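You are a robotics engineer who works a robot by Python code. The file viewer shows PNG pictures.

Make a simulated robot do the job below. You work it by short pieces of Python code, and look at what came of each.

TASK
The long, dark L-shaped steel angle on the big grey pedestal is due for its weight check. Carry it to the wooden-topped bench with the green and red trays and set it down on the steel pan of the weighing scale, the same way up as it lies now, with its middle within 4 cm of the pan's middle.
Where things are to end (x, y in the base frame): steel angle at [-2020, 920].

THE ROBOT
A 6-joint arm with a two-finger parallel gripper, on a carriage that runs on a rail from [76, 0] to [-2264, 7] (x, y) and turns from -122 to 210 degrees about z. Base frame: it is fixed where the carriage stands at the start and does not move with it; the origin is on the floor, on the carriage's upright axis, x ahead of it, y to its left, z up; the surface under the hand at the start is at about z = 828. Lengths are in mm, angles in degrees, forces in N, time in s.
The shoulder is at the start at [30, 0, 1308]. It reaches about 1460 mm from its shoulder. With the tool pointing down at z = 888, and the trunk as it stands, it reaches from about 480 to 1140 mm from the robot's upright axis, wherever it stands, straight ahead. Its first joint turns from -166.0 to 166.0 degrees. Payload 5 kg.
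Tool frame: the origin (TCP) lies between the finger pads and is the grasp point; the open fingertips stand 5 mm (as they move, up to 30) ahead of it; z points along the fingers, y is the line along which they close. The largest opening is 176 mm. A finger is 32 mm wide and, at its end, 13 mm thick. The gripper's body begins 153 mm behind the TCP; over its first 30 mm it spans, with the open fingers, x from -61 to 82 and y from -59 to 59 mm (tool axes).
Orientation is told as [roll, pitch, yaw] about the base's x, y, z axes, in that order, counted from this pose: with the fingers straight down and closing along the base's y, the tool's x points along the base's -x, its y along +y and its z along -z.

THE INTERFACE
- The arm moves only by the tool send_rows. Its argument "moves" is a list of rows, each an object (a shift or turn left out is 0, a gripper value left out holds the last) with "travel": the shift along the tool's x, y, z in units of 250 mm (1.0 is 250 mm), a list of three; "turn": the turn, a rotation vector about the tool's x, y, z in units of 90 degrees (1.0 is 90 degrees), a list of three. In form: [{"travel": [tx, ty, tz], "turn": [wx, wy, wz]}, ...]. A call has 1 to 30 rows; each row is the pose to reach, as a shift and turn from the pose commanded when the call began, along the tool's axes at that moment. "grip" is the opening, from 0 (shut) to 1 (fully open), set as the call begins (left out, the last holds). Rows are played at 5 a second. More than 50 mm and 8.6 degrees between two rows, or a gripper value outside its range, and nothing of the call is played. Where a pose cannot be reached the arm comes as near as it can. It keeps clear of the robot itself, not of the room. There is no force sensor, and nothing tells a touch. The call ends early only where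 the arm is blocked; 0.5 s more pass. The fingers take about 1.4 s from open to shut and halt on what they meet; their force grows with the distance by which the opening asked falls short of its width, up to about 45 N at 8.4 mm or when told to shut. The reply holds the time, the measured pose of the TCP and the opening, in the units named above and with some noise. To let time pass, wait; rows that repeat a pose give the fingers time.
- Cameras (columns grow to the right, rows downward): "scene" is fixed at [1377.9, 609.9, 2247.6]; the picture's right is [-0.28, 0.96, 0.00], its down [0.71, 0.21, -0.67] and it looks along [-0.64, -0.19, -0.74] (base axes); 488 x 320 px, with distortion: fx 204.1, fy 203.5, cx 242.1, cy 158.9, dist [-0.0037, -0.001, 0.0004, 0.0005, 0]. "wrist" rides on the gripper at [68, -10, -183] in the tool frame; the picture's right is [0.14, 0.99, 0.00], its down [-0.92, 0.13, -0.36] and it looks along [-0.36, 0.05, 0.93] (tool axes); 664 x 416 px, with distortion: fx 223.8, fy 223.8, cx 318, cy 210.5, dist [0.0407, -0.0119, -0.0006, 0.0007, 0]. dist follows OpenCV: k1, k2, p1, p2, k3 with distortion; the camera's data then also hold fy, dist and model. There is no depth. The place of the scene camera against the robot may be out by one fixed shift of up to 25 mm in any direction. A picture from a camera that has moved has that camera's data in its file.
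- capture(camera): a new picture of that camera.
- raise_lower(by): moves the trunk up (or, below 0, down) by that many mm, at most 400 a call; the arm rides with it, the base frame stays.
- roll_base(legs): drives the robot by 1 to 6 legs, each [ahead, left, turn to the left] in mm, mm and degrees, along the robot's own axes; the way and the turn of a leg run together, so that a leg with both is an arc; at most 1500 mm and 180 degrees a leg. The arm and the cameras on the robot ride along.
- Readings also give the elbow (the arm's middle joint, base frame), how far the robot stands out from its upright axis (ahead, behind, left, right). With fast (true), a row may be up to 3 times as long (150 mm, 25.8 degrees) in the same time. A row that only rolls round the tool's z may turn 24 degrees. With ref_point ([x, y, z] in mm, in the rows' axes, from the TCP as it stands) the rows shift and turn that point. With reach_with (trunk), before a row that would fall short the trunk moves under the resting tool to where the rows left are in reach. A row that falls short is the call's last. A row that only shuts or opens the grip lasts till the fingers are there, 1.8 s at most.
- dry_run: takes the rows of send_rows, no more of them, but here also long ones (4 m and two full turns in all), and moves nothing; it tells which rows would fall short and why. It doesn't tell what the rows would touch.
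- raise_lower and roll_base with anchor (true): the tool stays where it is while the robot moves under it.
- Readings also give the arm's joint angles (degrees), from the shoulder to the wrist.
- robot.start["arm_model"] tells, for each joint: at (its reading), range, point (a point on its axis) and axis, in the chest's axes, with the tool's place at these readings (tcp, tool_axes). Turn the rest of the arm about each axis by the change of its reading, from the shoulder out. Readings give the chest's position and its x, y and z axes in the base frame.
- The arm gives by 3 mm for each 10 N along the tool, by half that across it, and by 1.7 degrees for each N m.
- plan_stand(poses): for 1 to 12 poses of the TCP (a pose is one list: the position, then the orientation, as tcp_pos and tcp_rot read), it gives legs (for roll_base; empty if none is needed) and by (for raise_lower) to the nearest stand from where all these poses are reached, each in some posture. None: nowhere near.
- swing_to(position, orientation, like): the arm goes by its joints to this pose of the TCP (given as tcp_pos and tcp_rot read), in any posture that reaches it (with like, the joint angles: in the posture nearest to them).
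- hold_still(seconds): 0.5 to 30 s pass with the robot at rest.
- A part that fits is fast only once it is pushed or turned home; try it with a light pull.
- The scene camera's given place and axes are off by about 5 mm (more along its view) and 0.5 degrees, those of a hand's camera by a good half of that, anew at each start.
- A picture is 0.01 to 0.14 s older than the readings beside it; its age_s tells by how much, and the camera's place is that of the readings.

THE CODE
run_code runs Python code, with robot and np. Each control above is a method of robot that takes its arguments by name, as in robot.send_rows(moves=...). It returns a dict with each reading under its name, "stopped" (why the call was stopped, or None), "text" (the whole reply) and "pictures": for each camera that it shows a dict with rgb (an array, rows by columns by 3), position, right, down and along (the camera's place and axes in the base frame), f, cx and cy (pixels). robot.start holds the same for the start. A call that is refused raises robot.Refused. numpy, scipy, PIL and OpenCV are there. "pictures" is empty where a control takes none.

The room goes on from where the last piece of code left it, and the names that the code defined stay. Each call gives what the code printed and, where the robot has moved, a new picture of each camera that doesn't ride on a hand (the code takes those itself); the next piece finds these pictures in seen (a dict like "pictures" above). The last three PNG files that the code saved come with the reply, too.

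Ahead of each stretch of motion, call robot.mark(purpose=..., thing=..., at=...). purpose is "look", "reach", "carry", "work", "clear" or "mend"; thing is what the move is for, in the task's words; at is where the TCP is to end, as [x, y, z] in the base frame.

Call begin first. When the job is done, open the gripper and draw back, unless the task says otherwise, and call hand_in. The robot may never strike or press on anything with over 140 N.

Request:
begin()

```text
The code runs in /workdir/runs/start0.
t: 0.0
tcp_pos: [640.6, -177.6, 1060.7]
tcp_rot: [0.0, 0.0, 0.0]
opening: 176.4
joint angles: [16.2, 35.5, 0.0, 122.0, 0.0, 22.5, -16.2]
elbow: [429.6, -116.2, 1813.3]
trunk travel left (down, up): [-275.0, 75.0]
robot x, y, heading: [-3.6, 2.5, 0.1]
stands out: [705.0, 2494.0, 351.0, 297.0]
chest position: [-1.1, 0.2, 1308.5]
chest axes: [[1.0, 0.0, 0.0], [0.0, 1.0, 0.0], [0.0, 0.0, 1.0]]
at 0 s; pictures: scene
```

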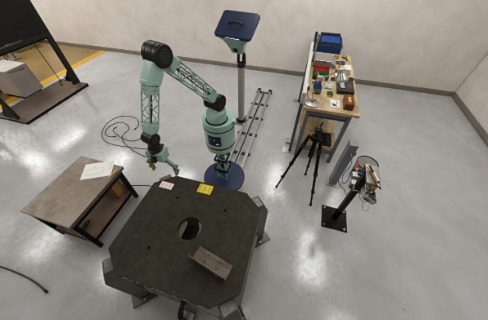

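```python
from PIL import Image
import cv2
print({k:v for k,v in robot.start.items() if k not in('pictures',)})
def save(p,name,crop=None,s=3):
    im=Image.fromarray(p['rgb'])
    if crop: im=im.crop(crop)
    im=im.resize((int(im.width*s),int(im.height*s)),Image.BICUBIC); im.save(name)
sc=robot.capture(camera='scene')['pictures']['scene']
wr=robot.capture(camera='wrist')['pictures']['wrist']
print({k:v for k,v in sc.items() if k!='rgb'})
print({k:v for k,v in wr.items() if k!='rgb'})
save(sc,'s.png',s=3)
save(wr,'w.png',s=2)
save(sc,'b.png',crop=(280,20,380,140),s=8)
```

```text
{'stopped': None, 'text': 't: 0.0\ntcp_pos: [640.6, -177.6, 1060.7]\ntcp_rot: [0.0, 0.0, 0.0]\nopening: 176.4\njoint angles: [16.2, 35.5, 0.0, 122.0, 0.0, 22.5, -16.2]\nelbow: [429.6, -116.2, 1813.3]\ntrunk travel left (down, up): [-275.0, 75.0]\nrobot x, y, heading: [-3.6, 2.5, 0.1]\nstands out: [705.0, 2494.0, 351.0, 297.0]\nchest position: [-1.1, 0.2, 1308.5]\nchest axes: [[1.0, 0.0, 0.0], [0.0, 1.0, 0.0], [0.0, 0.0, 1.0]]', 't': 0.0, 'tcp_pos': [640.6, -177.6, 1060.7], 'tcp_rot': [0.0, 0.0, 0.0], 'opening': 176.4, 'joint angles': [16.2, 35.5, 0.0, 122.0, 0.0, 22.5, -16.2], 'elbow': [429.6, -116.2, 1813.3], 'trunk travel left (down, up)': [-275.0, 75.0], 'robot x, y, heading': [-3.6, 2.5, 0.1], 'stands out': [705.0, 2494.0, 351.0, 297.0], 'chest position': [-1.1, 0.2, 1308.5], 'chest axes': [[1.0, 0.0, 0.0], [0.0, 1.0, 0.0], [0.0, 0.0, 1.0]], 'arm_model': {'at': [16.15, 35.49, 0.0, 122.03, 0.0, 22.49, -16.15], 'range': [[-164.0, 164.0], [-84.0, 118.0], [0.0, 0.0], [2.0, 147.0], [-164.0, 164.0], [-115.0, 115.0], [-172.0, 172.0]], 'point': [[30.0, 0.0, -178.0], [30.0, 0.0, 0.0], [138.7, -31.5, 158.7], [427.4, -115.1, 502.8], [522.6, -142.7, 380.9], [640.1, -176.7, 85.4], [640.1, -176.7, 15.4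]], 'axis': [[0.0, 0.0, -1.0], [0.2782, 0.9605, 0.0], [0.0, 0.0, 0.0], [0.2782, 0.9605, 0.0], [0.3673, -0.1064, -0.924], [0.2782, 0.9605, 0.0], [-0.0001, 0.0, -1.0]], 'slides': [False, False, False, False, False, False, False], 'tcp': [640.1, -176.7, -247.6], 'tool_axes': [[-1.0, 0.0, 0.0001], [0.0, 1.0, 0.0], [-0.0001, 0.0, -1.0]]}}
{'position': array([1377.9,  609.9, 2247.6]), 'right': array([-0.2806,  0.9598,  0.    ]), 'down': array([ 0.715 ,  0.209 , -0.6671]), 'along': array([-0.6403, -0.1872, -0.7449]), 'f': 204.1, 'cx': 242.1, 'cy': 158.9, 'fy': 203.5, 'dist': array([-0.0037, -0.001 ,  0.0004,  0.0005,  0.    ]), 'model': 'radial', 'age_s': 0.02}
{'position': array([ 572.4, -186.6, 1242.9]), 'right': array([-1.377e-01,  9.905e-01, -3.000e-04]), 'down': array([0.9239, 0.1285, 0.3605]), 'along': array([ 0.3571,  0.0494, -0.9327]), 'f': 223.8, 'cx': 318.0, 'cy': 210.5, 'fy': 223.8, 'dist': array([ 0.0407, -0.0119, -0.0006,  0.0007,  0.    ]), 'model': 'radial', 'age_s': 0.052}
at 0 s; pictures: s.png, w.png, b.png
```

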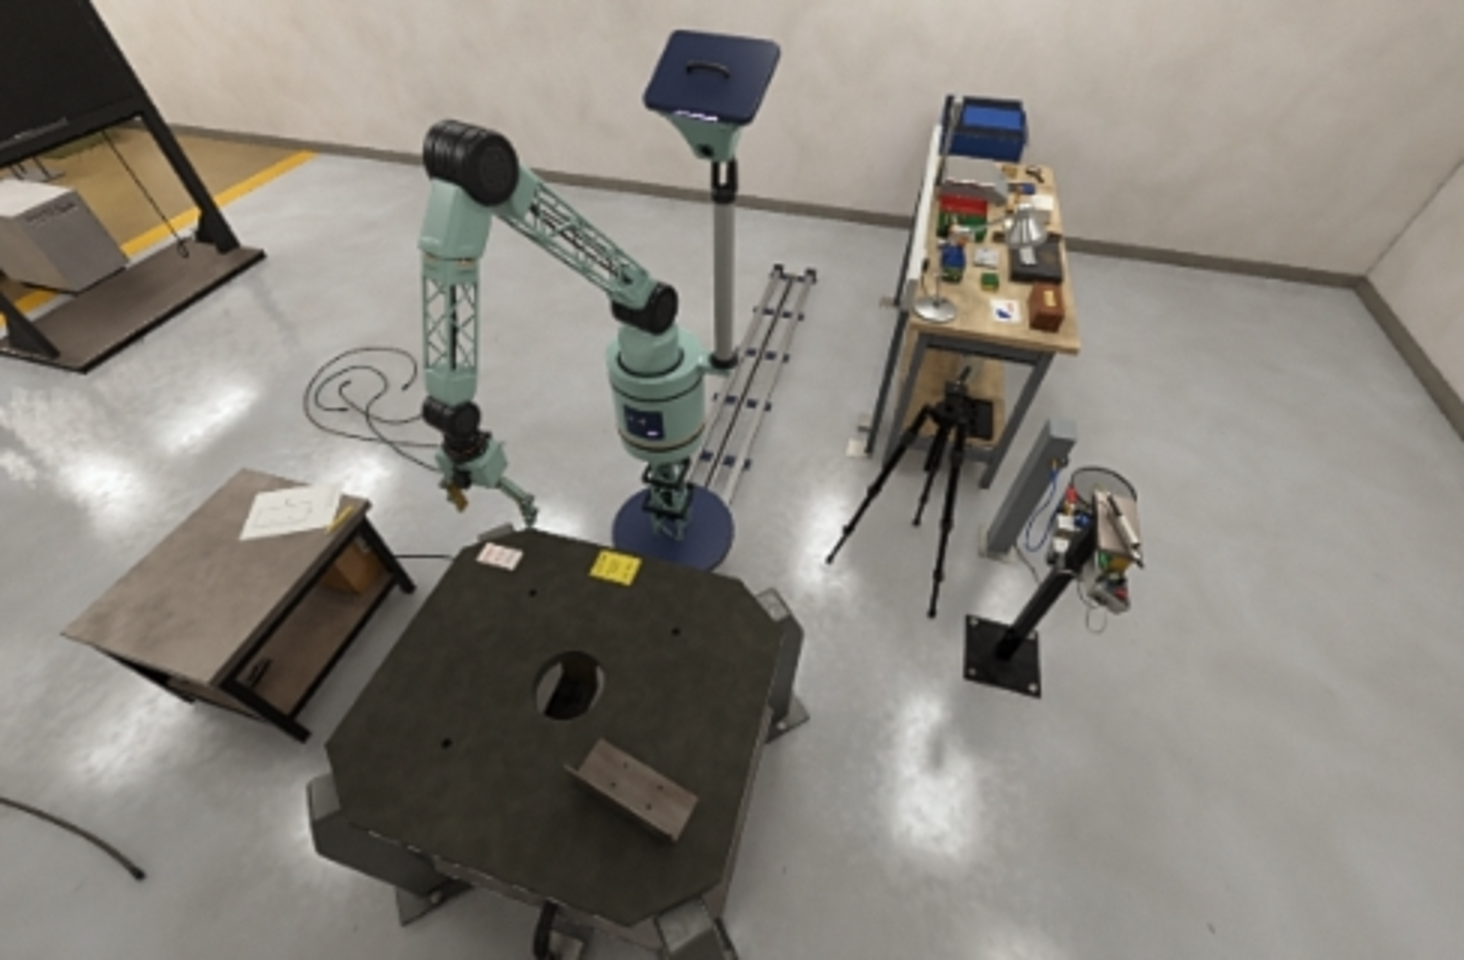

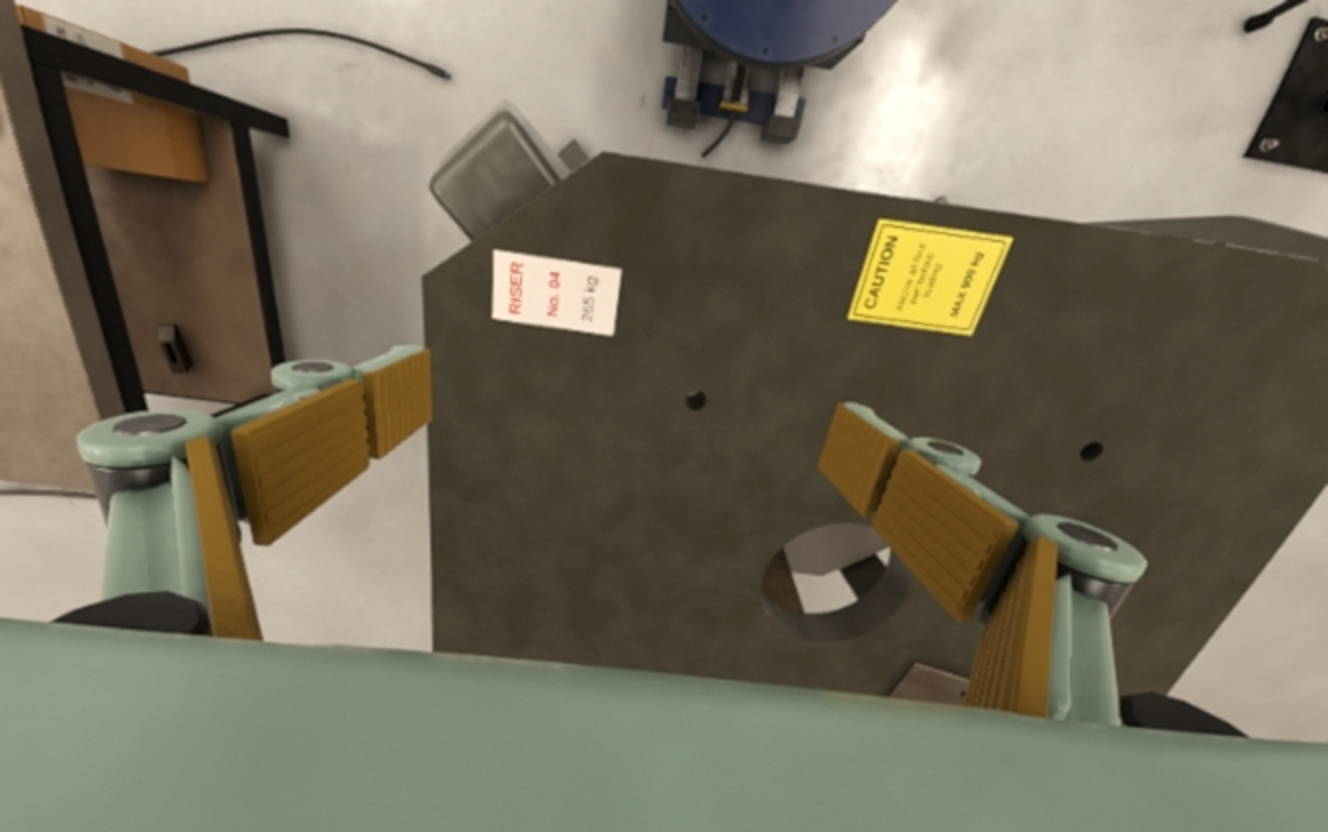

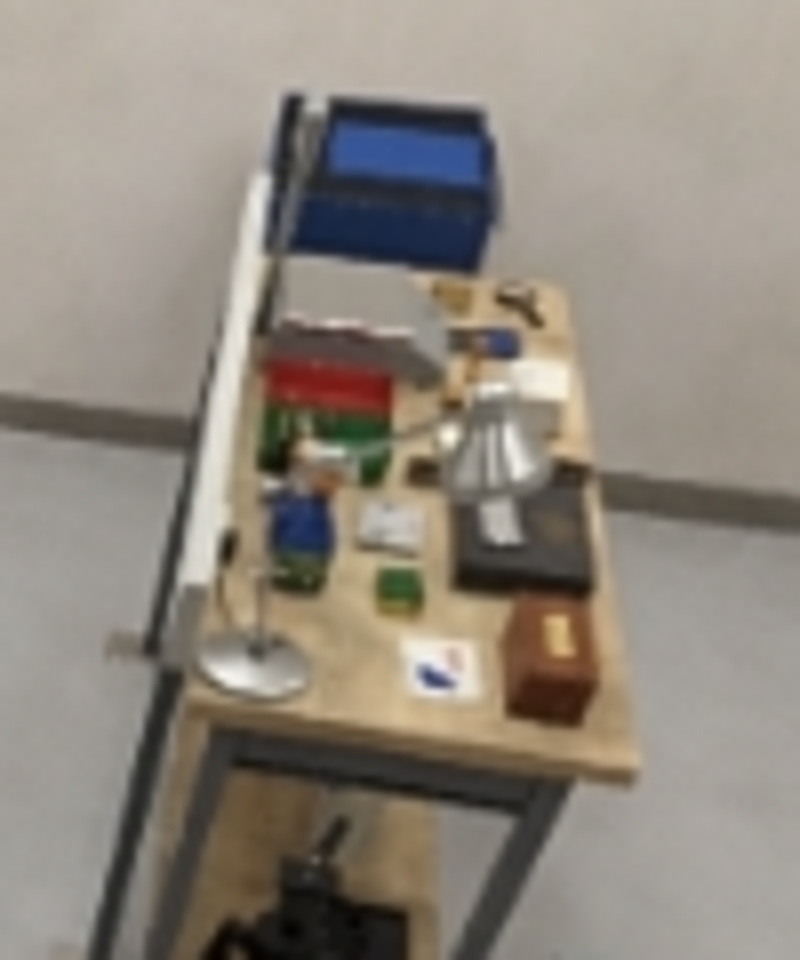

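```python
def avg(cam,n=8):
    ps=[robot.capture(camera=cam)['pictures'][cam] for _ in range(n)]
    p=dict(ps[-1]); p['rgb']=np.clip(np.mean([q['rgb'].astype(float) for q in ps],0),0,255).astype(np.uint8); return p
def K(p): return np.array([[p['f'],0,p['cx']],[0,p.get('fy',p['f']),p['cy']],[0,0,1.]])
def ray(p,u,v):
    x,y=cv2.undistortPoints(np.array([[[u,v]]],float),K(p),np.array(p['dist'],float))[0,0]
    d=x*np.array(p['right'])+y*np.array(p['down'])+np.array(p['along']); return d/np.linalg.norm(d)
def onz(p,u,v,z):
    d=ray(p,u,v); o=np.array(p['position']); return o+d*(z-o[2])/d[2]
def proj(p,P):
    P=np.atleast_2d(np.array(P,float))-p['position']
    c=np.stack([P@p['right'],P@p['down'],P@p['along']],1)
    return cv2.projectPoints(c,np.zeros(3),np.zeros(3),K(p),np.array(p['dist'],float))[0][:,0]
def zoom(p,name,crop,s,grid=10,gamma=1.0,pts=None):
    from PIL import ImageDraw
    a=(255*(p['rgb']/255.)**gamma).astype(np.uint8)
    im=Image.fromarray(a).crop(crop); im=im.resize((im.width*s,im.height*s),Image.LANCZOS)
    d=ImageDraw.Draw(im)
    if grid:
        for u in range((crop[0]//grid+1)*grid,crop[2],grid):
            x=(u-crop[0]+.5)*s; d.line([x,0,x,8],fill='yellow'); d.text((x+2,8),str(u),fill='yellow')
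        for v in range((crop[1]//grid+1)*grid,crop[3],grid):
            y=(v-crop[1]+.5)*s; d.line([0,y,8,y],fill='yellow'); d.text((10,y-5),str(v),fill='yellow')
    if pts is not None:
        for u,v in pts:
            x=(u-crop[0]+.5)*s;y=(v-crop[1]+.5)*s; d.ellipse([x-3,y-3,x+3,y+3],outline='cyan')
    im.save(name)
sc=avg('scene',12); sc0=sc; wr0=avg('wrist',6)
zoom(sc,'a.png',(175,235,245,295),14,gamma=0.7)
zoom(sc,'b.png',(295,25,365,85),14,pts=proj(sc,[[-2020,920,z] for z in (800,900,1000)]))
print(proj(sc,[[-2020,920,z] for z in (800,900,1000)]))
```

```text
[[321.92411088  69.96843378]
 [323.81743674  63.52213541]
 [325.80171722  56.7646857 ]]
at 0 s; pictures: a.png, b.png
```

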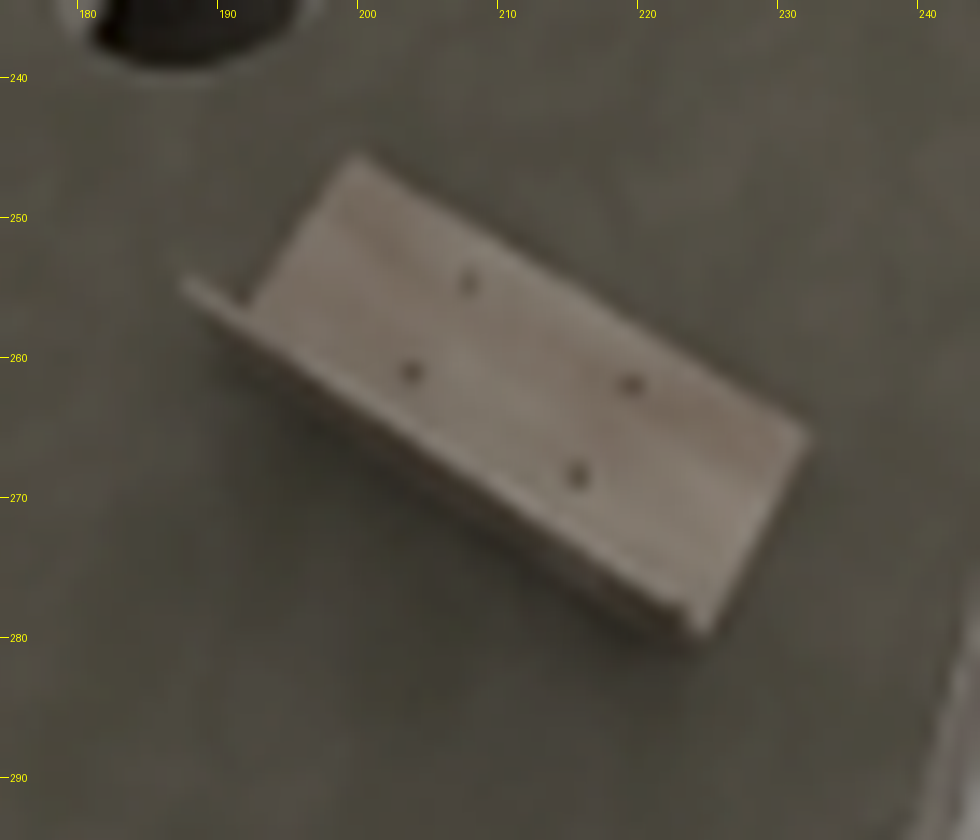

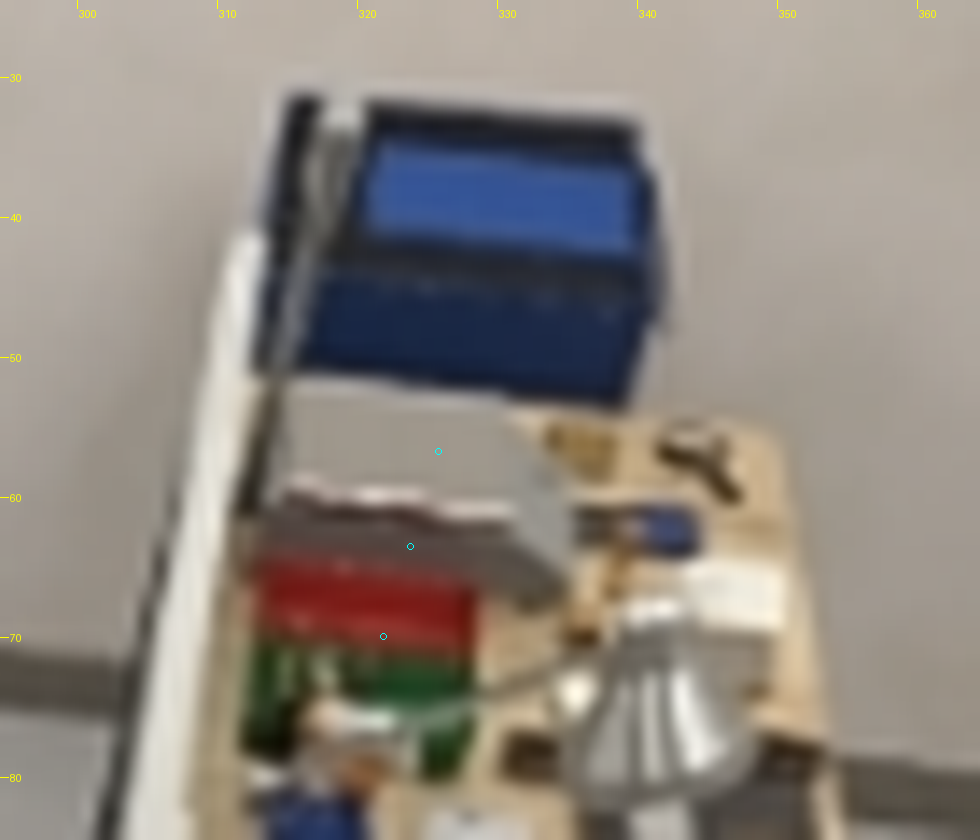

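```python
np.set_printoptions(precision=1,suppress=True)
for n,uv in dict(A=(200,245.3),B=(232.6,265.5),C=(224.7,280),D=(191.8,256.5),h1=(208,254.6),h2=(219.6,261.9),h3=(203.8,261.1),h4=(215.7,268.3)).items():
    print(n,onz(sc,*uv,835))
for z in (835,880,900,920,940):
    print(z,onz(sc,187.6,254.6,z),onz(sc,223,278.5,z),onz(sc,224.7,280,z))
print('pedestal check')
for a,b in [((1092/2,451/2),(676/3,631/3)),((695/2,400/2),(532/3,592/3))]:
    print(onz(wr0,a[0]-.25,a[1]-.25,828),onz(sc,b[0]-.33,b[1]-.33,828))
print('bench')
for z in (800,850,900,950):
    print(z,[onz(sc,*uv,z) for uv in [(359.5,116.5),(303,109),(350.5,55.5)]])
print('feet',[onz(sc,u/3,v/3,0) for u,v in [(987,487),(872,452),(886,302),(830,560),(932,615),(917,523),(1002,655),(997,552)]])
print('scale')
for z in (900,950,1000,1050):
    print(z,[onz(sc,*uv,z) for uv in [(315,52),(330.5,53),(331,61),(315,59)]])
zoom(sc,'b.png',(270,20,400,220),5,grid=20)
zoom(sc,'c.png',(180,0,290,200),5,grid=20)
```

```text
A [995.2 202.4 835. ]
B [1052.1  451.8  835. ]
C [1142.4  430.8  835. ]
D [1075.7  180.4  835. ]
h1 [1035.1  277.1  835. ]
h2 [1055.4  365.4  835. ]
h3 [1079.4  266.5  835. ]
h4 [1097.3  355.   835. ]
835 [1072.8  148.9  835. ] [1137.7  418.2  835. ] [1142.4  430.8  835. ]
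880 [1082.5  163.6  880. ] [1145.3  424.3  880. ] [1149.9  436.5  880. ]
900 [1086.8  170.1  900. ] [1148.7  427.   900. ] [1153.2  439.1  900. ]
920 [1091.1  176.7  920. ] [1152.1  429.7  920. ] [1156.5  441.6  920. ]
940 [1095.4  183.2  940. ] [1155.5  432.4  940. ] [1159.9  444.1  940. ]
pedestal check
[700.5 285.8 828. ] [697.6 275.1 828. ]
[ 701.1 -111.2  828. ] [ 697.7 -131.8  828. ]
bench
800 [array([-895.3, 1378.8,  800. ]), array([-862.5,  729.4,  800. ]), array([-2745.7,  1385.2,   800. ])]
850 [array([-816.8, 1352.2,  850. ]), array([-785.1,  725.2,  850. ]), array([-2603.2,  1358.4,   850. ])]
900 [array([-738.3, 1325.7,  900. ]), array([-707.7,  721.1,  900. ]), array([-2460.8,  1331.7,   900. ])]
950 [array([-659.8, 1299.1,  950. ]), array([-630.3,  717. ,  950. ]), array([-2318.4,  1304.9,   950. ])]
feet [array([-844.9, 1278.7,    0. ]), array([-926.4,  712.3,    0. ]), array([-2348.5,   623.5,     0. ]), array([-209.3,  620.2,    0. ]), array([ -58.5, 1067.8,    0. ]), array([-525. ,  970.2,    0. ]), array([  43.7, 1341.9,    0. ]), array([-459.5, 1324.3,    0. ])]
scale
900 [array([-2445. ,   767.3,   900. ]), array([-2474.9,  1017.5,   900. ]), array([-2147.3,  1025.7,   900. ]), array([-2153.6,   781.8,   900. ])]
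950 [array([-2303.1,   761.5,   950. ]), array([-2332. ,  1002.4,   950. ]), array([-2016.5,  1010.3,   950. ]), array([-2022.5,   775.5,   950. ])]
1000 [array([-2161.3,   755.7,  1000. ]), array([-2189. ,   987.3,  1000. ]), array([-1885.7,   994.8,  1000. ]), array([-1891.5,   769.1,  1000. ])]
1050 [array([-2019.5,   749.8,  1050. ]), array([-2046.1,   972.1,  1050. ]), array([-1754.9,   979.4,  1050. ]), array([-1760.5,   762.7,  1050. ])]
at 0 s; pictures: b.png, c.png
```

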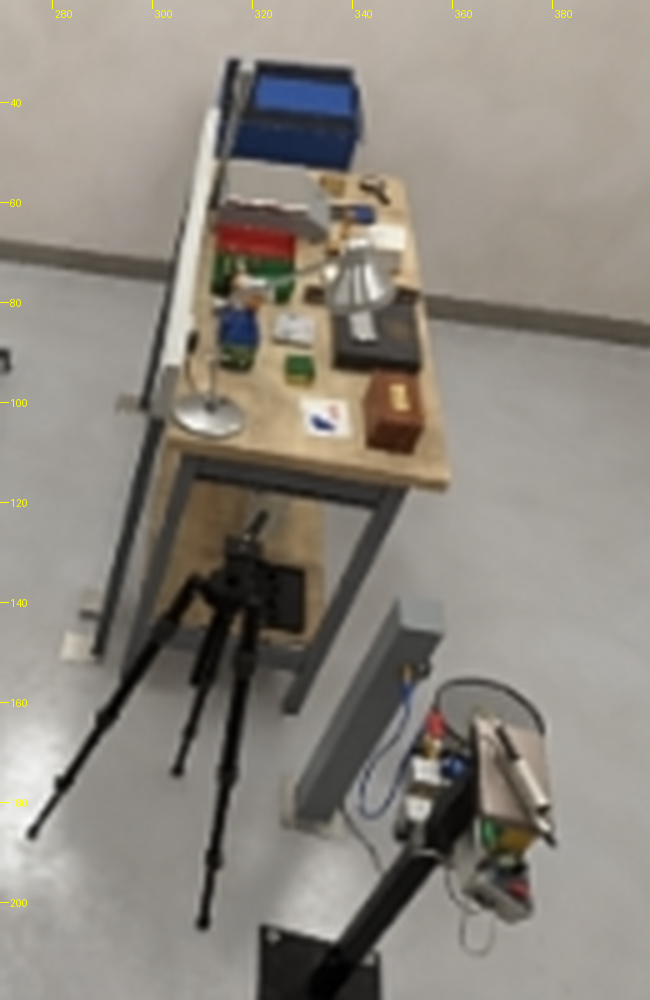

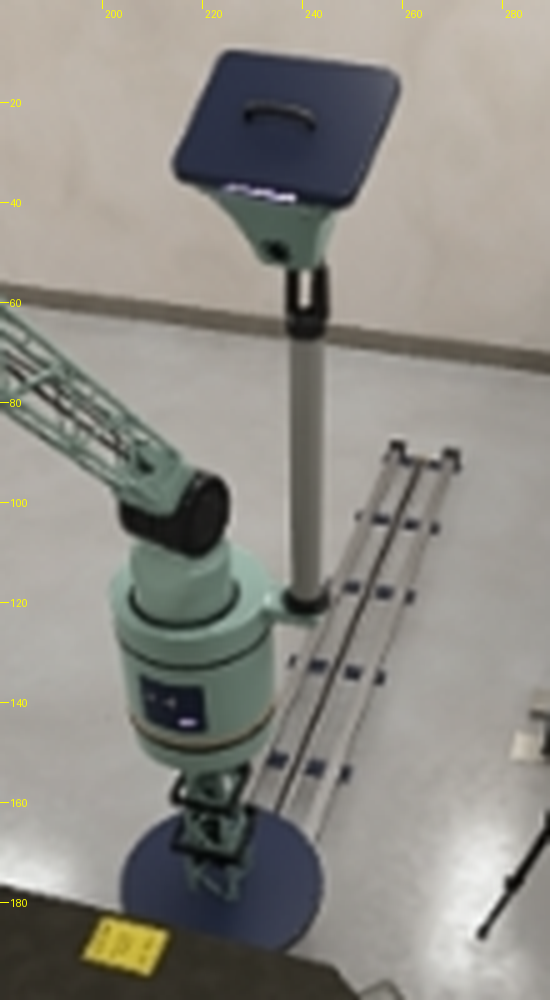

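```python
from scipy.spatial.transform import Rotation as Rot, Slerp
R0=np.diag([-1.,1,-1])
def Rm(rpy): return Rot.from_euler('xyz',rpy,degrees=True).as_matrix()@R0
def rpy(R): return Rot.from_matrix(R@R0).as_euler('xyz',degrees=True)
print(robot.plan_stand(poses=[[1121,303,880,0,0,77],[1121,303,1050,0,0,77]]))
print(robot.plan_stand(poses=[[-2020,920,1050,0,0,180],[-2020,920,1400,0,0,180]]))
def atxy(p,u,v,axis,val):
    d=ray(p,u,v); o=np.array(p['position']); return o+d*(val-o[axis])/d[axis]
print('partition near top',atxy(sc,303.5,93,0,-926),atxy(sc,303.5,93,1,700),'far top',atxy(sc,311.5,41.5,0,-2348),atxy(sc,311.5,41.5,1,680))
for x in (-1000,-1500,-2000,-2300): print('pole',atxy(sc,318.8,32,0,x),atxy(sc,312.5,61,0,x))
print('tripod top',atxy(sc,321.5,122,0,-270),'lamp',atxy(sc,341,68,0,-800),atxy(sc,317,76,0,-800))
print('wall',onz(sc,260,69,0),onz(sc,110,50,0))
print('mast', atxy(sc,241,120,0,-200),atxy(sc,241,52,0,-200), atxy(sc,259,15,0,-200))
```

```text
{'stopped': None, 'text': 'legs: [[72.5, -0.2, 0.0]]\nby: 0.0', 'legs': [[72.5, -0.2, 0.0]], 'by': 0.0, 'pictures': {}}
{'stopped': None, 'text': 'legs: None\nby: None', 'legs': None, 'by': None, 'pictures': {}}
partition near top [-926.   691.6  974.2] [-1163.8   700.    842.8] far top [-2348.    670.7  1083.2] [-2920.4   680.    904.4]
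pole [-1000.    696.4  1594.3] [-1000.    705.4  1316.9]
pole [-1500.    714.6  1456.9] [-1500.    725.5  1121.2]
pole [-2000.    732.8  1319.5] [-2000.    745.6   925.5]
pole [-2300.    743.7  1237.1] [-2300.    757.6   808. ]
tripod top [-270.   887.9 1078.4] lamp [-800.   977.2 1361.1] [-800.   778.3 1252.9]
wall [-3524.6  -366.8     0. ] [-3523.8 -4766.1     0. ]
mast [-200.   137.1  991.5] [-200.   139.6 1635.3] [-200.   264.8 1881.2]
at 0 s; pictures: scene
```

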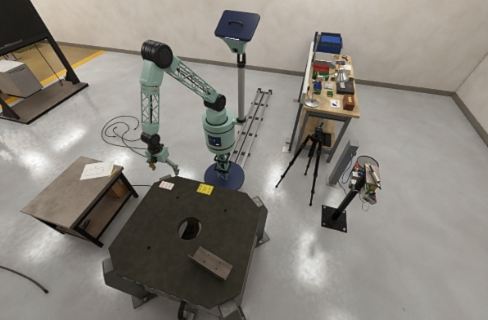

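```python
state={}
def upd(r):
    state['p']=np.array(r['tcp_pos'],float); state['R']=Rm(r['tcp_rot']); state['r']=r; return r
def show(r):
    print({k:r.get(k) for k in ('stopped','t','tcp_pos','tcp_rot','opening','joint angles','elbow','robot x, y, heading','trunk travel left (down, up)')})
def rows_from(poses,p0,Rr):
    out=[]
    for p,R in poses:
        out.append({'travel':(Rr.T@(p-p0)/250).tolist(),'turn':(Rot.from_matrix(Rr.T@R).as_rotvec(degrees=True)/90).tolist()})
    return out
def ease(n,a=0.3):
    t=np.linspace(0,1,1001); v=np.minimum(1,np.minimum(t,1-t)/a+0.05); s=np.cumsum(v); s=(s-s[0])/(s[-1]-s[0])
    return np.interp(np.arange(1,n+1)/n,t,s)
def bez(P,s):
    P=[np.array(q,float) for q in P]
    while len(P)>1: P=[(1-s)*a+s*b for a,b in zip(P[:-1],P[1:])]
    return P[0]
def path(ctrl,R1,vmax=42,wmax=7.5,p0=None,Rr=None,nmin=3):
    p0=state['p'] if p0 is None else p0; Rr=state['R'] if Rr is None else Rr
    P=[p0]+list(ctrl); ss=np.linspace(0,1,201); Q=np.array([bez(P,s) for s in ss])
    L=np.r_[0,np.cumsum(np.linalg.norm(np.diff(Q,axis=0),axis=1))]+ss*1e-6
    sl=Slerp([0,1],Rot.from_matrix([Rr,R1])); ang=np.degrees(Rot.from_matrix(Rr.T@R1).magnitude())
    for n in range(nmin,31):
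        e=ease(n); d=np.diff(np.r_[0,e]).max()
        if d*L[-1]<=vmax and d*ang<=wmax: break
    else: raise ValueError('too long')
    return rows_from([(bez(P,np.interp(x*L[-1],L,ss)),sl(min(1,x)).as_matrix()) for x in e],p0,Rr)
robot.mark(purpose='reach',thing='steel angle',at=[1121,303,880])
r=upd(robot.roll_base(legs=[[75,0,0]])); show(r)
rows=path([[1000,150,1061],[1112,305,1020]],Rm([0,0,77]))
d=robot.dry_run(moves=rows); print(len(rows),d['text'])
```

```text
{'stopped': None, 't': 1.4, 'tcp_pos': [712.4, -176.8, 1060.4], 'tcp_rot': [0.0, 0.0, 0.0], 'opening': 176.4, 'joint angles': [16.2, 35.5, 0.0, 122.0, 0.0, 22.5, -16.1], 'elbow': [498.6, -113.5, 1810.4], 'robot x, y, heading': [71.4, 1.7, -0.1], 'trunk travel left (down, up)': [-275.0, 75.0]}
21 every row is in reach
at 1 s; pictures: scene
```

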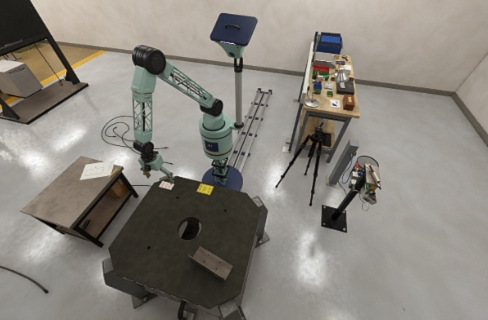

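```python
r=upd(robot.send_rows(moves=rows,grip=0.4)); show(r)
w1=avg('wrist',6); print({k:v for k,v in w1.items() if k!='rgb'})
zoom(w1,'w.png',(0,0,664,416),2,grid=50,gamma=0.8)
```

```text
{'stopped': None, 't': 6.0, 'tcp_pos': [1112.5, 304.5, 1018.6], 'tcp_rot': [0.0, 0.2, 77.1], 'opening': 70.3, 'joint angles': [-16.8, 66.8, 0.0, 49.8, 0.0, 63.5, -60.3], 'elbow': [691.8, 178.8, 1521.3], 'robot x, y, heading': [71.6, 1.8, -0.1], 'trunk travel left (down, up)': [-275.0, 75.0]}
{'position': array([1105.2,  235.4, 1202.6]), 'right': array([-1. ,  0.1,  0. ]), 'down': array([0.1, 0.9, 0.4]), 'along': array([ 0. ,  0.4, -0.9]), 'f': 223.8, 'cx': 318.0, 'cy': 210.5, 'fy': 223.8, 'dist': array([ 0., -0., -0.,  0.,  0.]), 'model': 'radial', 'age_s': 0.035}
at 6 s; pictures: scene, w.png
```

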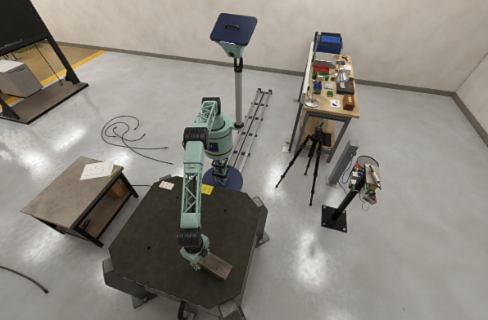

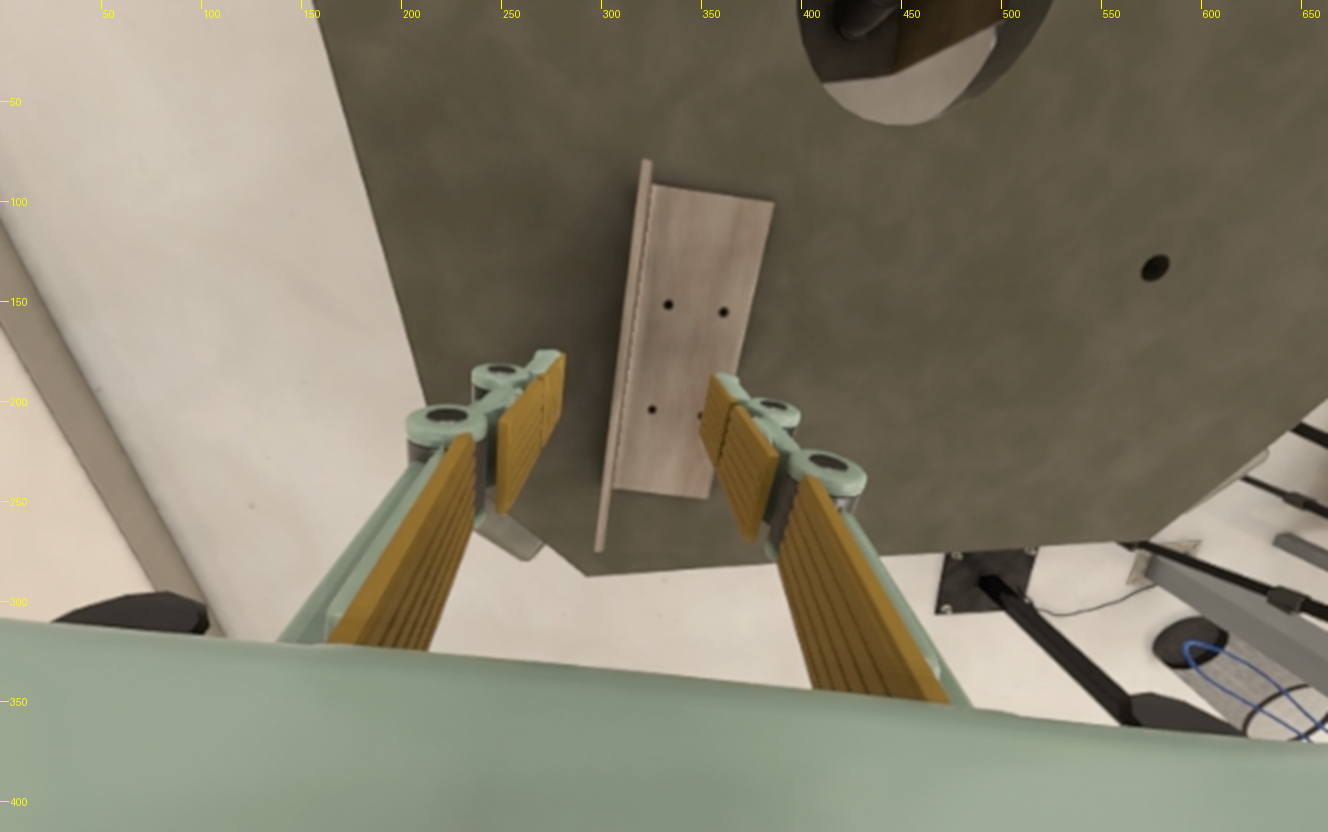

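```python
zoom(w1,'w1.png',(305,70,395,165),10,grid=10)
zoom(w1,'w2.png',(285,195,375,285),10,grid=10)
for n,uv in dict(A=(386,100.5),B=(353.5,248.3),C=(305.5,243),D=(325.5,91.5),h1=(361.3,155.7),h3=(333.7,152),h4=(325.5,204.3)).items():
    print(n,onz(w1,*uv,834))
for z in (900,910,920,930):
    a=onz(w1,323,79,z);b=onz(w1,298.7,275,z);print(z,a,b,np.linalg.norm(a-b),(a+b)/2,np.degrees(np.arctan2(*(b-a)[1::-1])))
```

```text
A [1002.4  214.   834. ]
B [1056.8  459.9  834. ]
C [1145.8  440.7  834. ]
D [1090.   194.3  834. ]
h1 [1039.3  289.8  834. ]
h3 [1083.1  280.   834. ]
h4 [1102.8  367.4  834. ]
900 [1094.7  188.6  900. ] [1155.8  461.7  900. ] 279.7696096255339 [1125.2  325.2  900. ] 77.379951070978
910 [1095.   190.2  910. ] [1154.1  454.2  910. ] 270.52408386130617 [1124.6  322.2  910. ] 77.379951070978
920 [1095.4  191.7  920. ] [1152.5  446.7  920. ] 261.2785580970783 [1123.9  319.2  920. ] 77.379951070978
930 [1095.7  193.3  930. ] [1150.8  439.2  930. ] 252.03303233285058 [1123.3  316.3  930. ] 77.37995107097797
at 6 s; pictures: w1.png, w2.png
```

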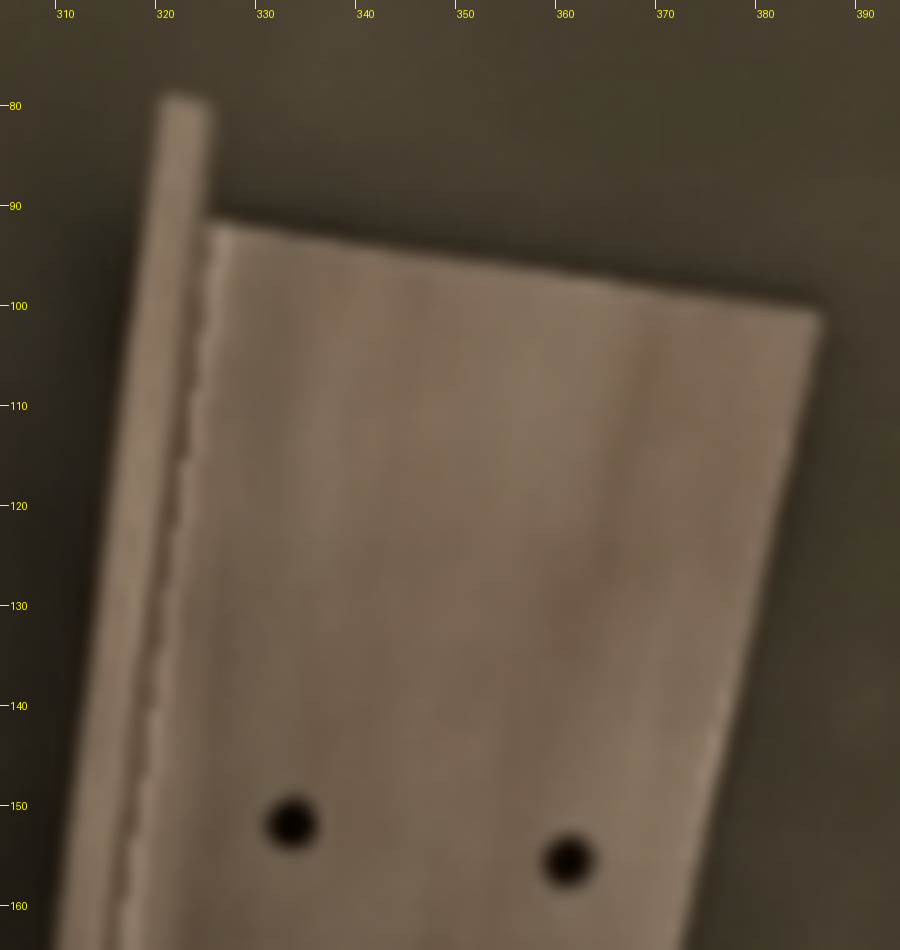

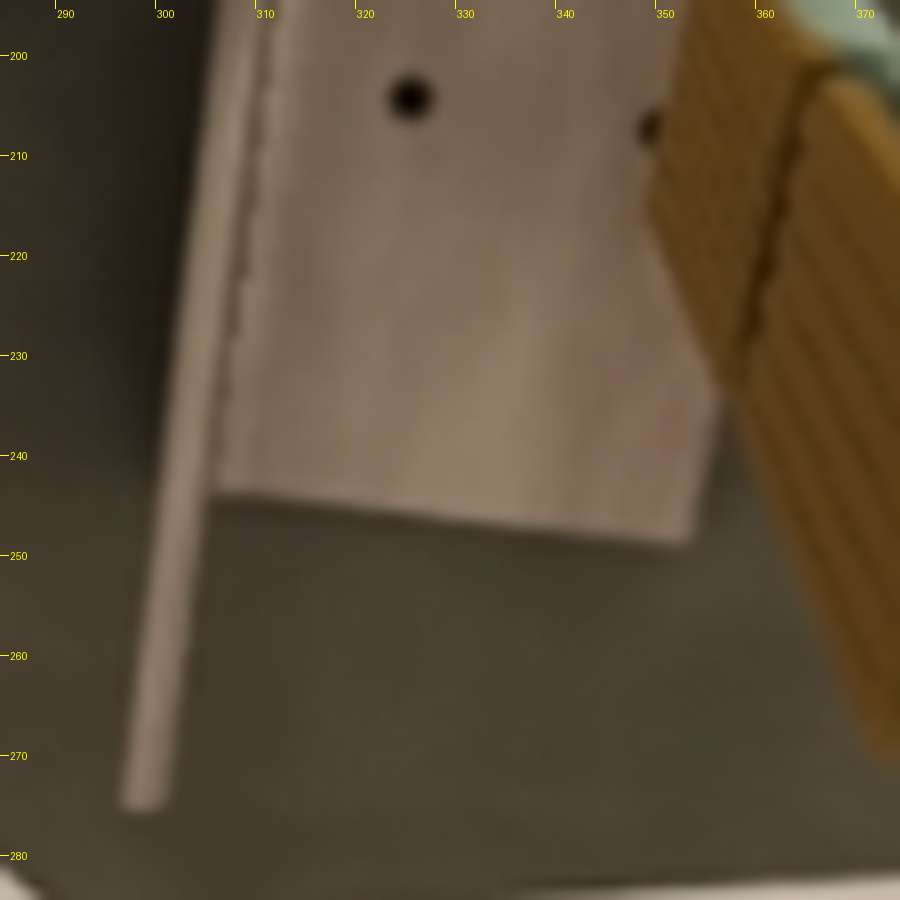

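```python
def tri(obs):
    A=np.zeros((3,3));b=np.zeros(3)
    for p,uv in obs:
        d=ray(p,*uv);M=np.eye(3)-np.outer(d,d);A+=M;b+=M@p['position']
    X=np.linalg.solve(A,b); return X,[proj(p,X)[0]-uv for p,uv in obs]
print(tri([(wr0,(545.6,225.2)),(w1,(577.2,133.6))]))
def totool(p,uv,axis,val):
    o=state['R'].T@(p['position']-state['p']); d=state['R'].T@ray(p,*uv); return o+d*(val-o[axis])/d[axis]
for uv in [(281.5,177),(271,188),(249,208),(236,217),(356,187),(364,201),(388,226),(402,238)]:
    print(uv,totool(w1,uv,0,15))
rows=path([[1123.3,316.5,975],[1123.3,316.5,885]],Rm([0,0,77.4]),vmax=30)
print(len(rows),robot.dry_run(moves=rows)['text'])
```

```text
(array([702.2, 290.2, 822.8]), [array([-0.6,  0. ]), array([0.5, 0.4])])
(281.5, 177) [ 15.  -36.9  35.5]
(271, 188) [ 15.  -39.3  -5.9]
(249, 208) [ 15.  -43.6 -53.7]
(236, 217) [ 15.  -46.5 -68.9]
(356, 187) [15.  38.4 36. ]
(364, 201) [15.  38.1 -7.7]
(388, 226) [ 15.   44.5 -54.1]
(402, 238) [ 15.   48.2 -69.1]
7 every row is in reach
at 6 s; pictures: scene
```

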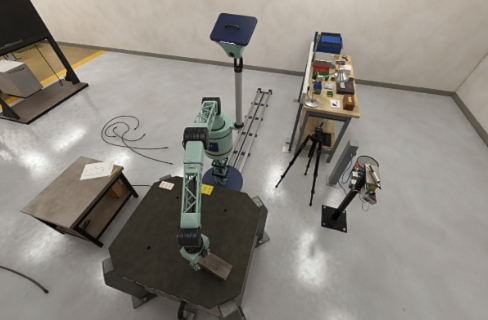

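```python
robot.mark(purpose='reach',thing='steel angle',at=[1123,316,885])
r=upd(robot.send_rows(moves=rows)); show(r)
w2=avg('wrist',3)
zoom(w2,'w2.png',(0,0,664,416),2,grid=50,gamma=0.8)
for uv in []: pass
ends=np.array([[1095.7,193.3,930],[1150.8,439.2,930],[1123.3,316.3,930],[1002.4,214,834],[1056.8,459.9,834],[1039.3,289.8,834],[1083.1,280,834],[1102.8,367.4,834]])
zoom(w2,'w2.png',(0,0,664,416),2,grid=50,gamma=0.8,pts=proj(w2,ends))
```

```text
{'stopped': None, 't': 7.7, 'tcp_pos': [1122.8, 316.9, 886.3], 'tcp_rot': [0.0, 0.1, 77.0], 'opening': 70.3, 'joint angles': [-17.2, 76.1, 0.0, 44.5, 0.1, 59.5, -59.8], 'elbow': [715.1, 191.5, 1420.5], 'robot x, y, heading': [71.6, 1.8, -0.1], 'trunk travel left (down, up)': [-275.0, 75.0]}
at 8 s; pictures: scene, w2.png
```

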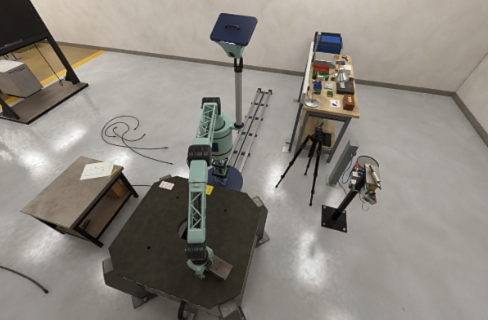

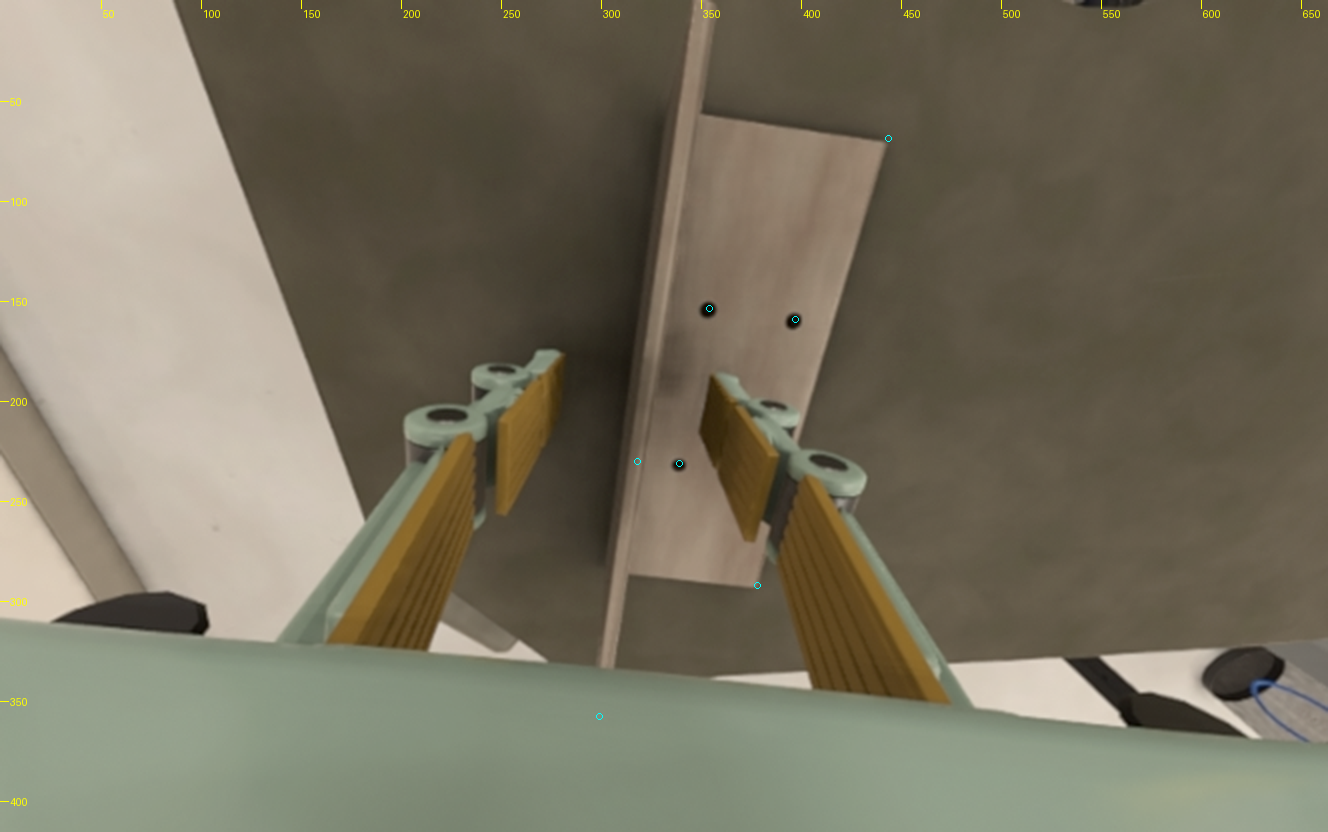

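```python
print(tri([(w1,(386.5,100.7)),(w2,(442.5,70.5))]),tri([(w1,(353.5,248.8)),(w2,(378,293))]))
Z=[{'travel':[0,0,0],'turn':[0,0,0]}]
r=upd(robot.send_rows(moves=Z,grip=0)); show(r)
w3=avg('wrist',3); pg=state['p'].copy(); Rg=state['R'].copy()
zoom(w3,'w3.png',(0,0,664,416),2,grid=50,gamma=0.8,pts=proj(w3,ends))
```

```text
(array([999.1, 213.9, 825.2]), [array([0. , 0.1]), array([-0. , -0.1])]) (array([1057.1,  461. ,  834.1]), [array([-0.1,  0.1]), array([ 0.2, -0.1])])
{'stopped': None, 't': 8.8, 'tcp_pos': [1121.9, 317.0, 887.5], 'tcp_rot': [0.2, 0.1, 77.3], 'opening': 6.4, 'joint angles': [-17.2, 76.0, 0.0, 44.7, 0.1, 59.4, -60.2], 'elbow': [712.3, 191.1, 1421.5], 'robot x, y, heading': [71.6, 1.8, -0.1], 'trunk travel left (down, up)': [-275.0, 75.0]}
at 9 s; pictures: scene, w3.png
```

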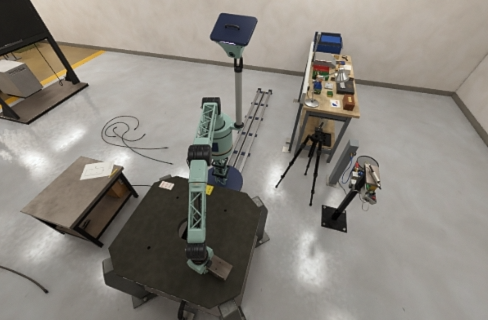

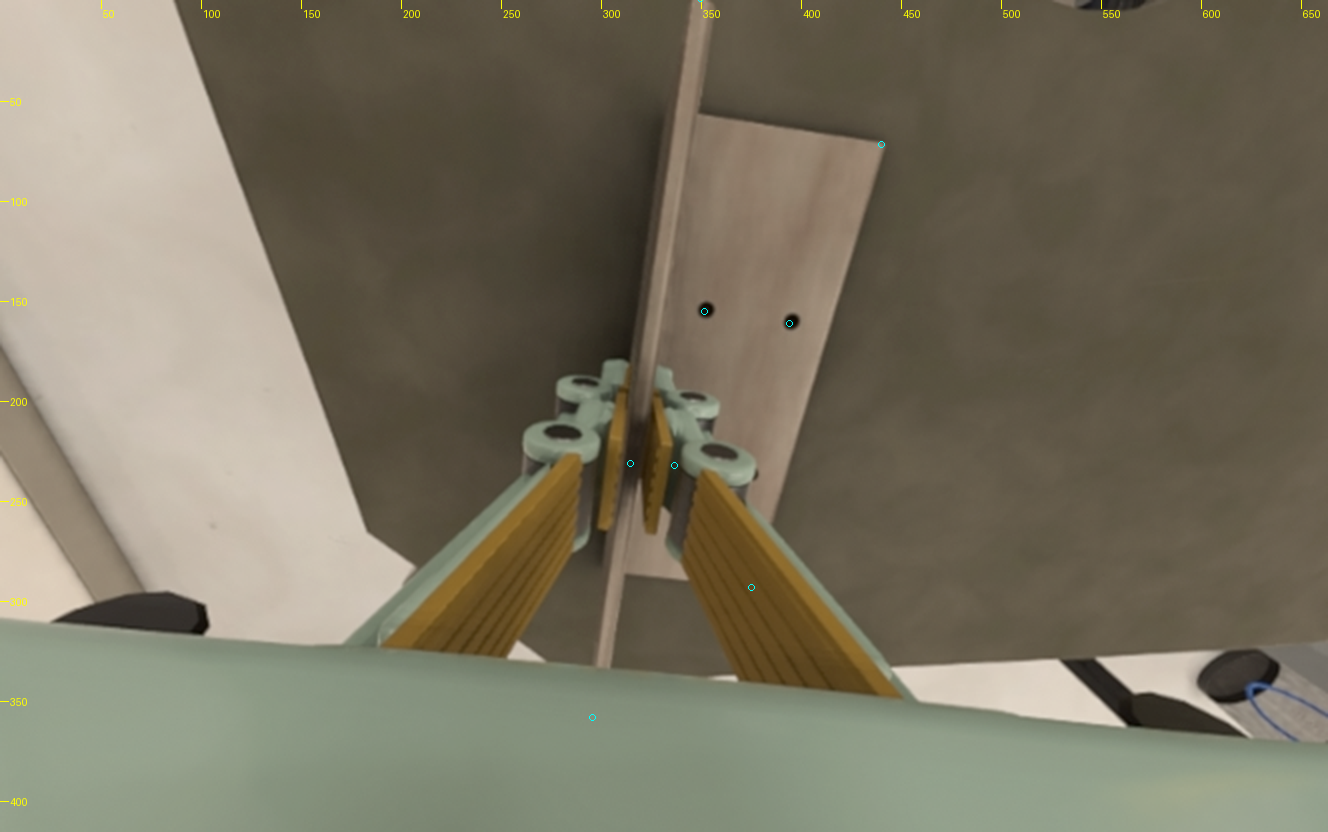

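```python
robot.mark(purpose='carry',thing='steel angle',at=[-2020,920,1060])
rows=path([state['p']+[0,0,70]],state['R'],vmax=18)
r=upd(robot.send_rows(moves=rows)); show(r)
w4=avg('wrist',3)
def held(P): return (state['R']@Rg.T@(np.array(P)-pg).T).T+state['p']
zoom(w4,'w4.png',(0,0,664,416),2,grid=50,gamma=0.8,pts=proj(w4,held(ends)))
```

```text
{'stopped': None, 't': 10.6, 'tcp_pos': [1123.4, 316.9, 956.3], 'tcp_rot': [0.1, 0.1, 77.4], 'opening': 0.0, 'joint angles': [-17.2, 71.9, 0.0, 45.6, 0.1, 62.6, -60.3], 'elbow': [705.3, 187.3, 1467.8], 'robot x, y, heading': [71.6, 1.7, -0.1], 'trunk travel left (down, up)': [-275.0, 75.0]}
at 11 s; pictures: scene, w4.png
```

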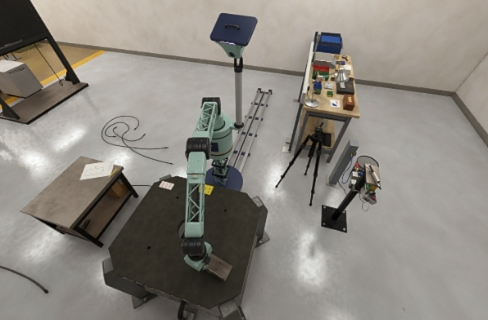

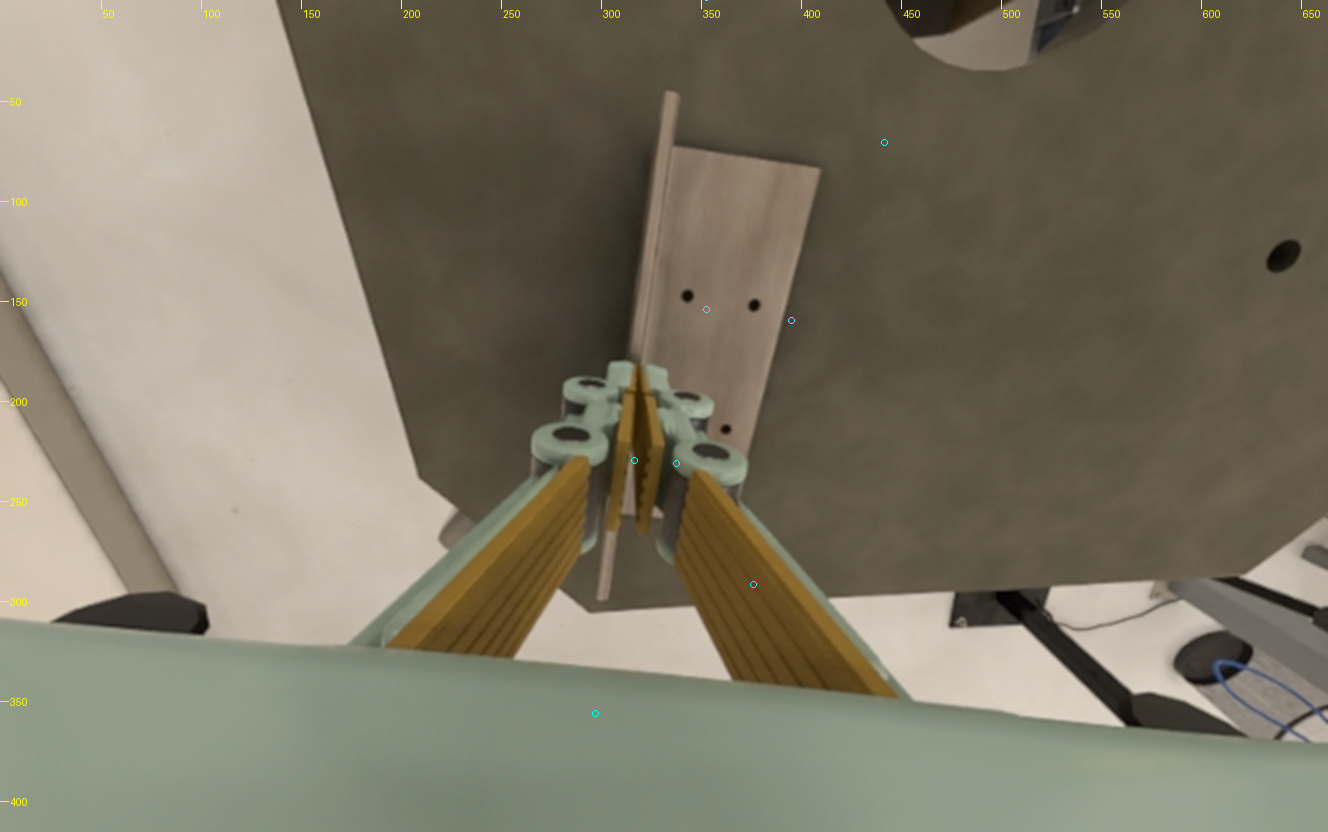

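```python
w4=avg('wrist',8)
np.set_printoptions(precision=2,suppress=True)
print(tri([(w1,(323,79)),(w4,(335.5,45.3))]),tri([(w1,(298.7,275.4)),(w4,(301,299.5))]))
for n,uv in dict(A=(410,83.5),h1=(376.7,152),h3=(343.3,147.5),h2=(362.5,214)).items():
    print(n,onz(w4,*uv,832))
for n,uv in dict(A=(386.5,100.7),h1=(361.3,155.7),h3=(333.7,152),h2=(350,207.5)).items():
    print(n,onz(w1,*uv,832))
zoom(w4,'w4.png',(310,30,430,170),7,grid=10)
zoom(w3,'w3.png',(255,150,385,290),7,grid=10,gamma=0.7)
zoom(w4,'w5.png',(255,150,385,310),7,grid=10,gamma=0.7)
print(r['text'])
```

```text
(array([1096.73,  188.82,  907.19]), [array([-1.6 , -0.79]), array([2.15, 1.18])]) (array([1152.8 ,  442.7 ,  926.54]), [array([-0.88,  0.17]), array([ 1.1 , -0.25])])
A [1005.34  213.54  832.  ]
h1 [1042.84  289.57  832.  ]
h3 [1086.95  280.1   832.  ]
h2 [1062.07  377.58  832.  ]
A [1001.08  214.21  832.  ]
h1 [1038.95  290.08  832.  ]
h3 [1083.    280.29  832.  ]
h2 [1060.12  377.86  832.  ]
t: 10.6
tcp_pos: [1123.4, 316.9, 956.3]
tcp_rot: [0.1, 0.1, 77.4]
opening: 0.0
joint angles: [-17.2, 71.9, 0.0, 45.6, 0.1, 62.6, -60.3]
elbow: [705.3, 187.3, 1467.8]
joints allow a turn about the tool's z of: [230.0, -110.0]
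trunk travel left (down, up): [-275.0, 75.0]
robot x, y, heading: [71.6, 1.7, -0.1]
stands out: [1118.0, 2567.0, 380.0, 247.0]
chest position: [73.1, -0.1, 1308.7]
chest axes: [[1.0, 0.0, 0.0], [0.0, 1.0, 0.0], [0.0, 0.0, 1.0]]
at 11 s; pictures: w4.png, w3.png, w5.png
```

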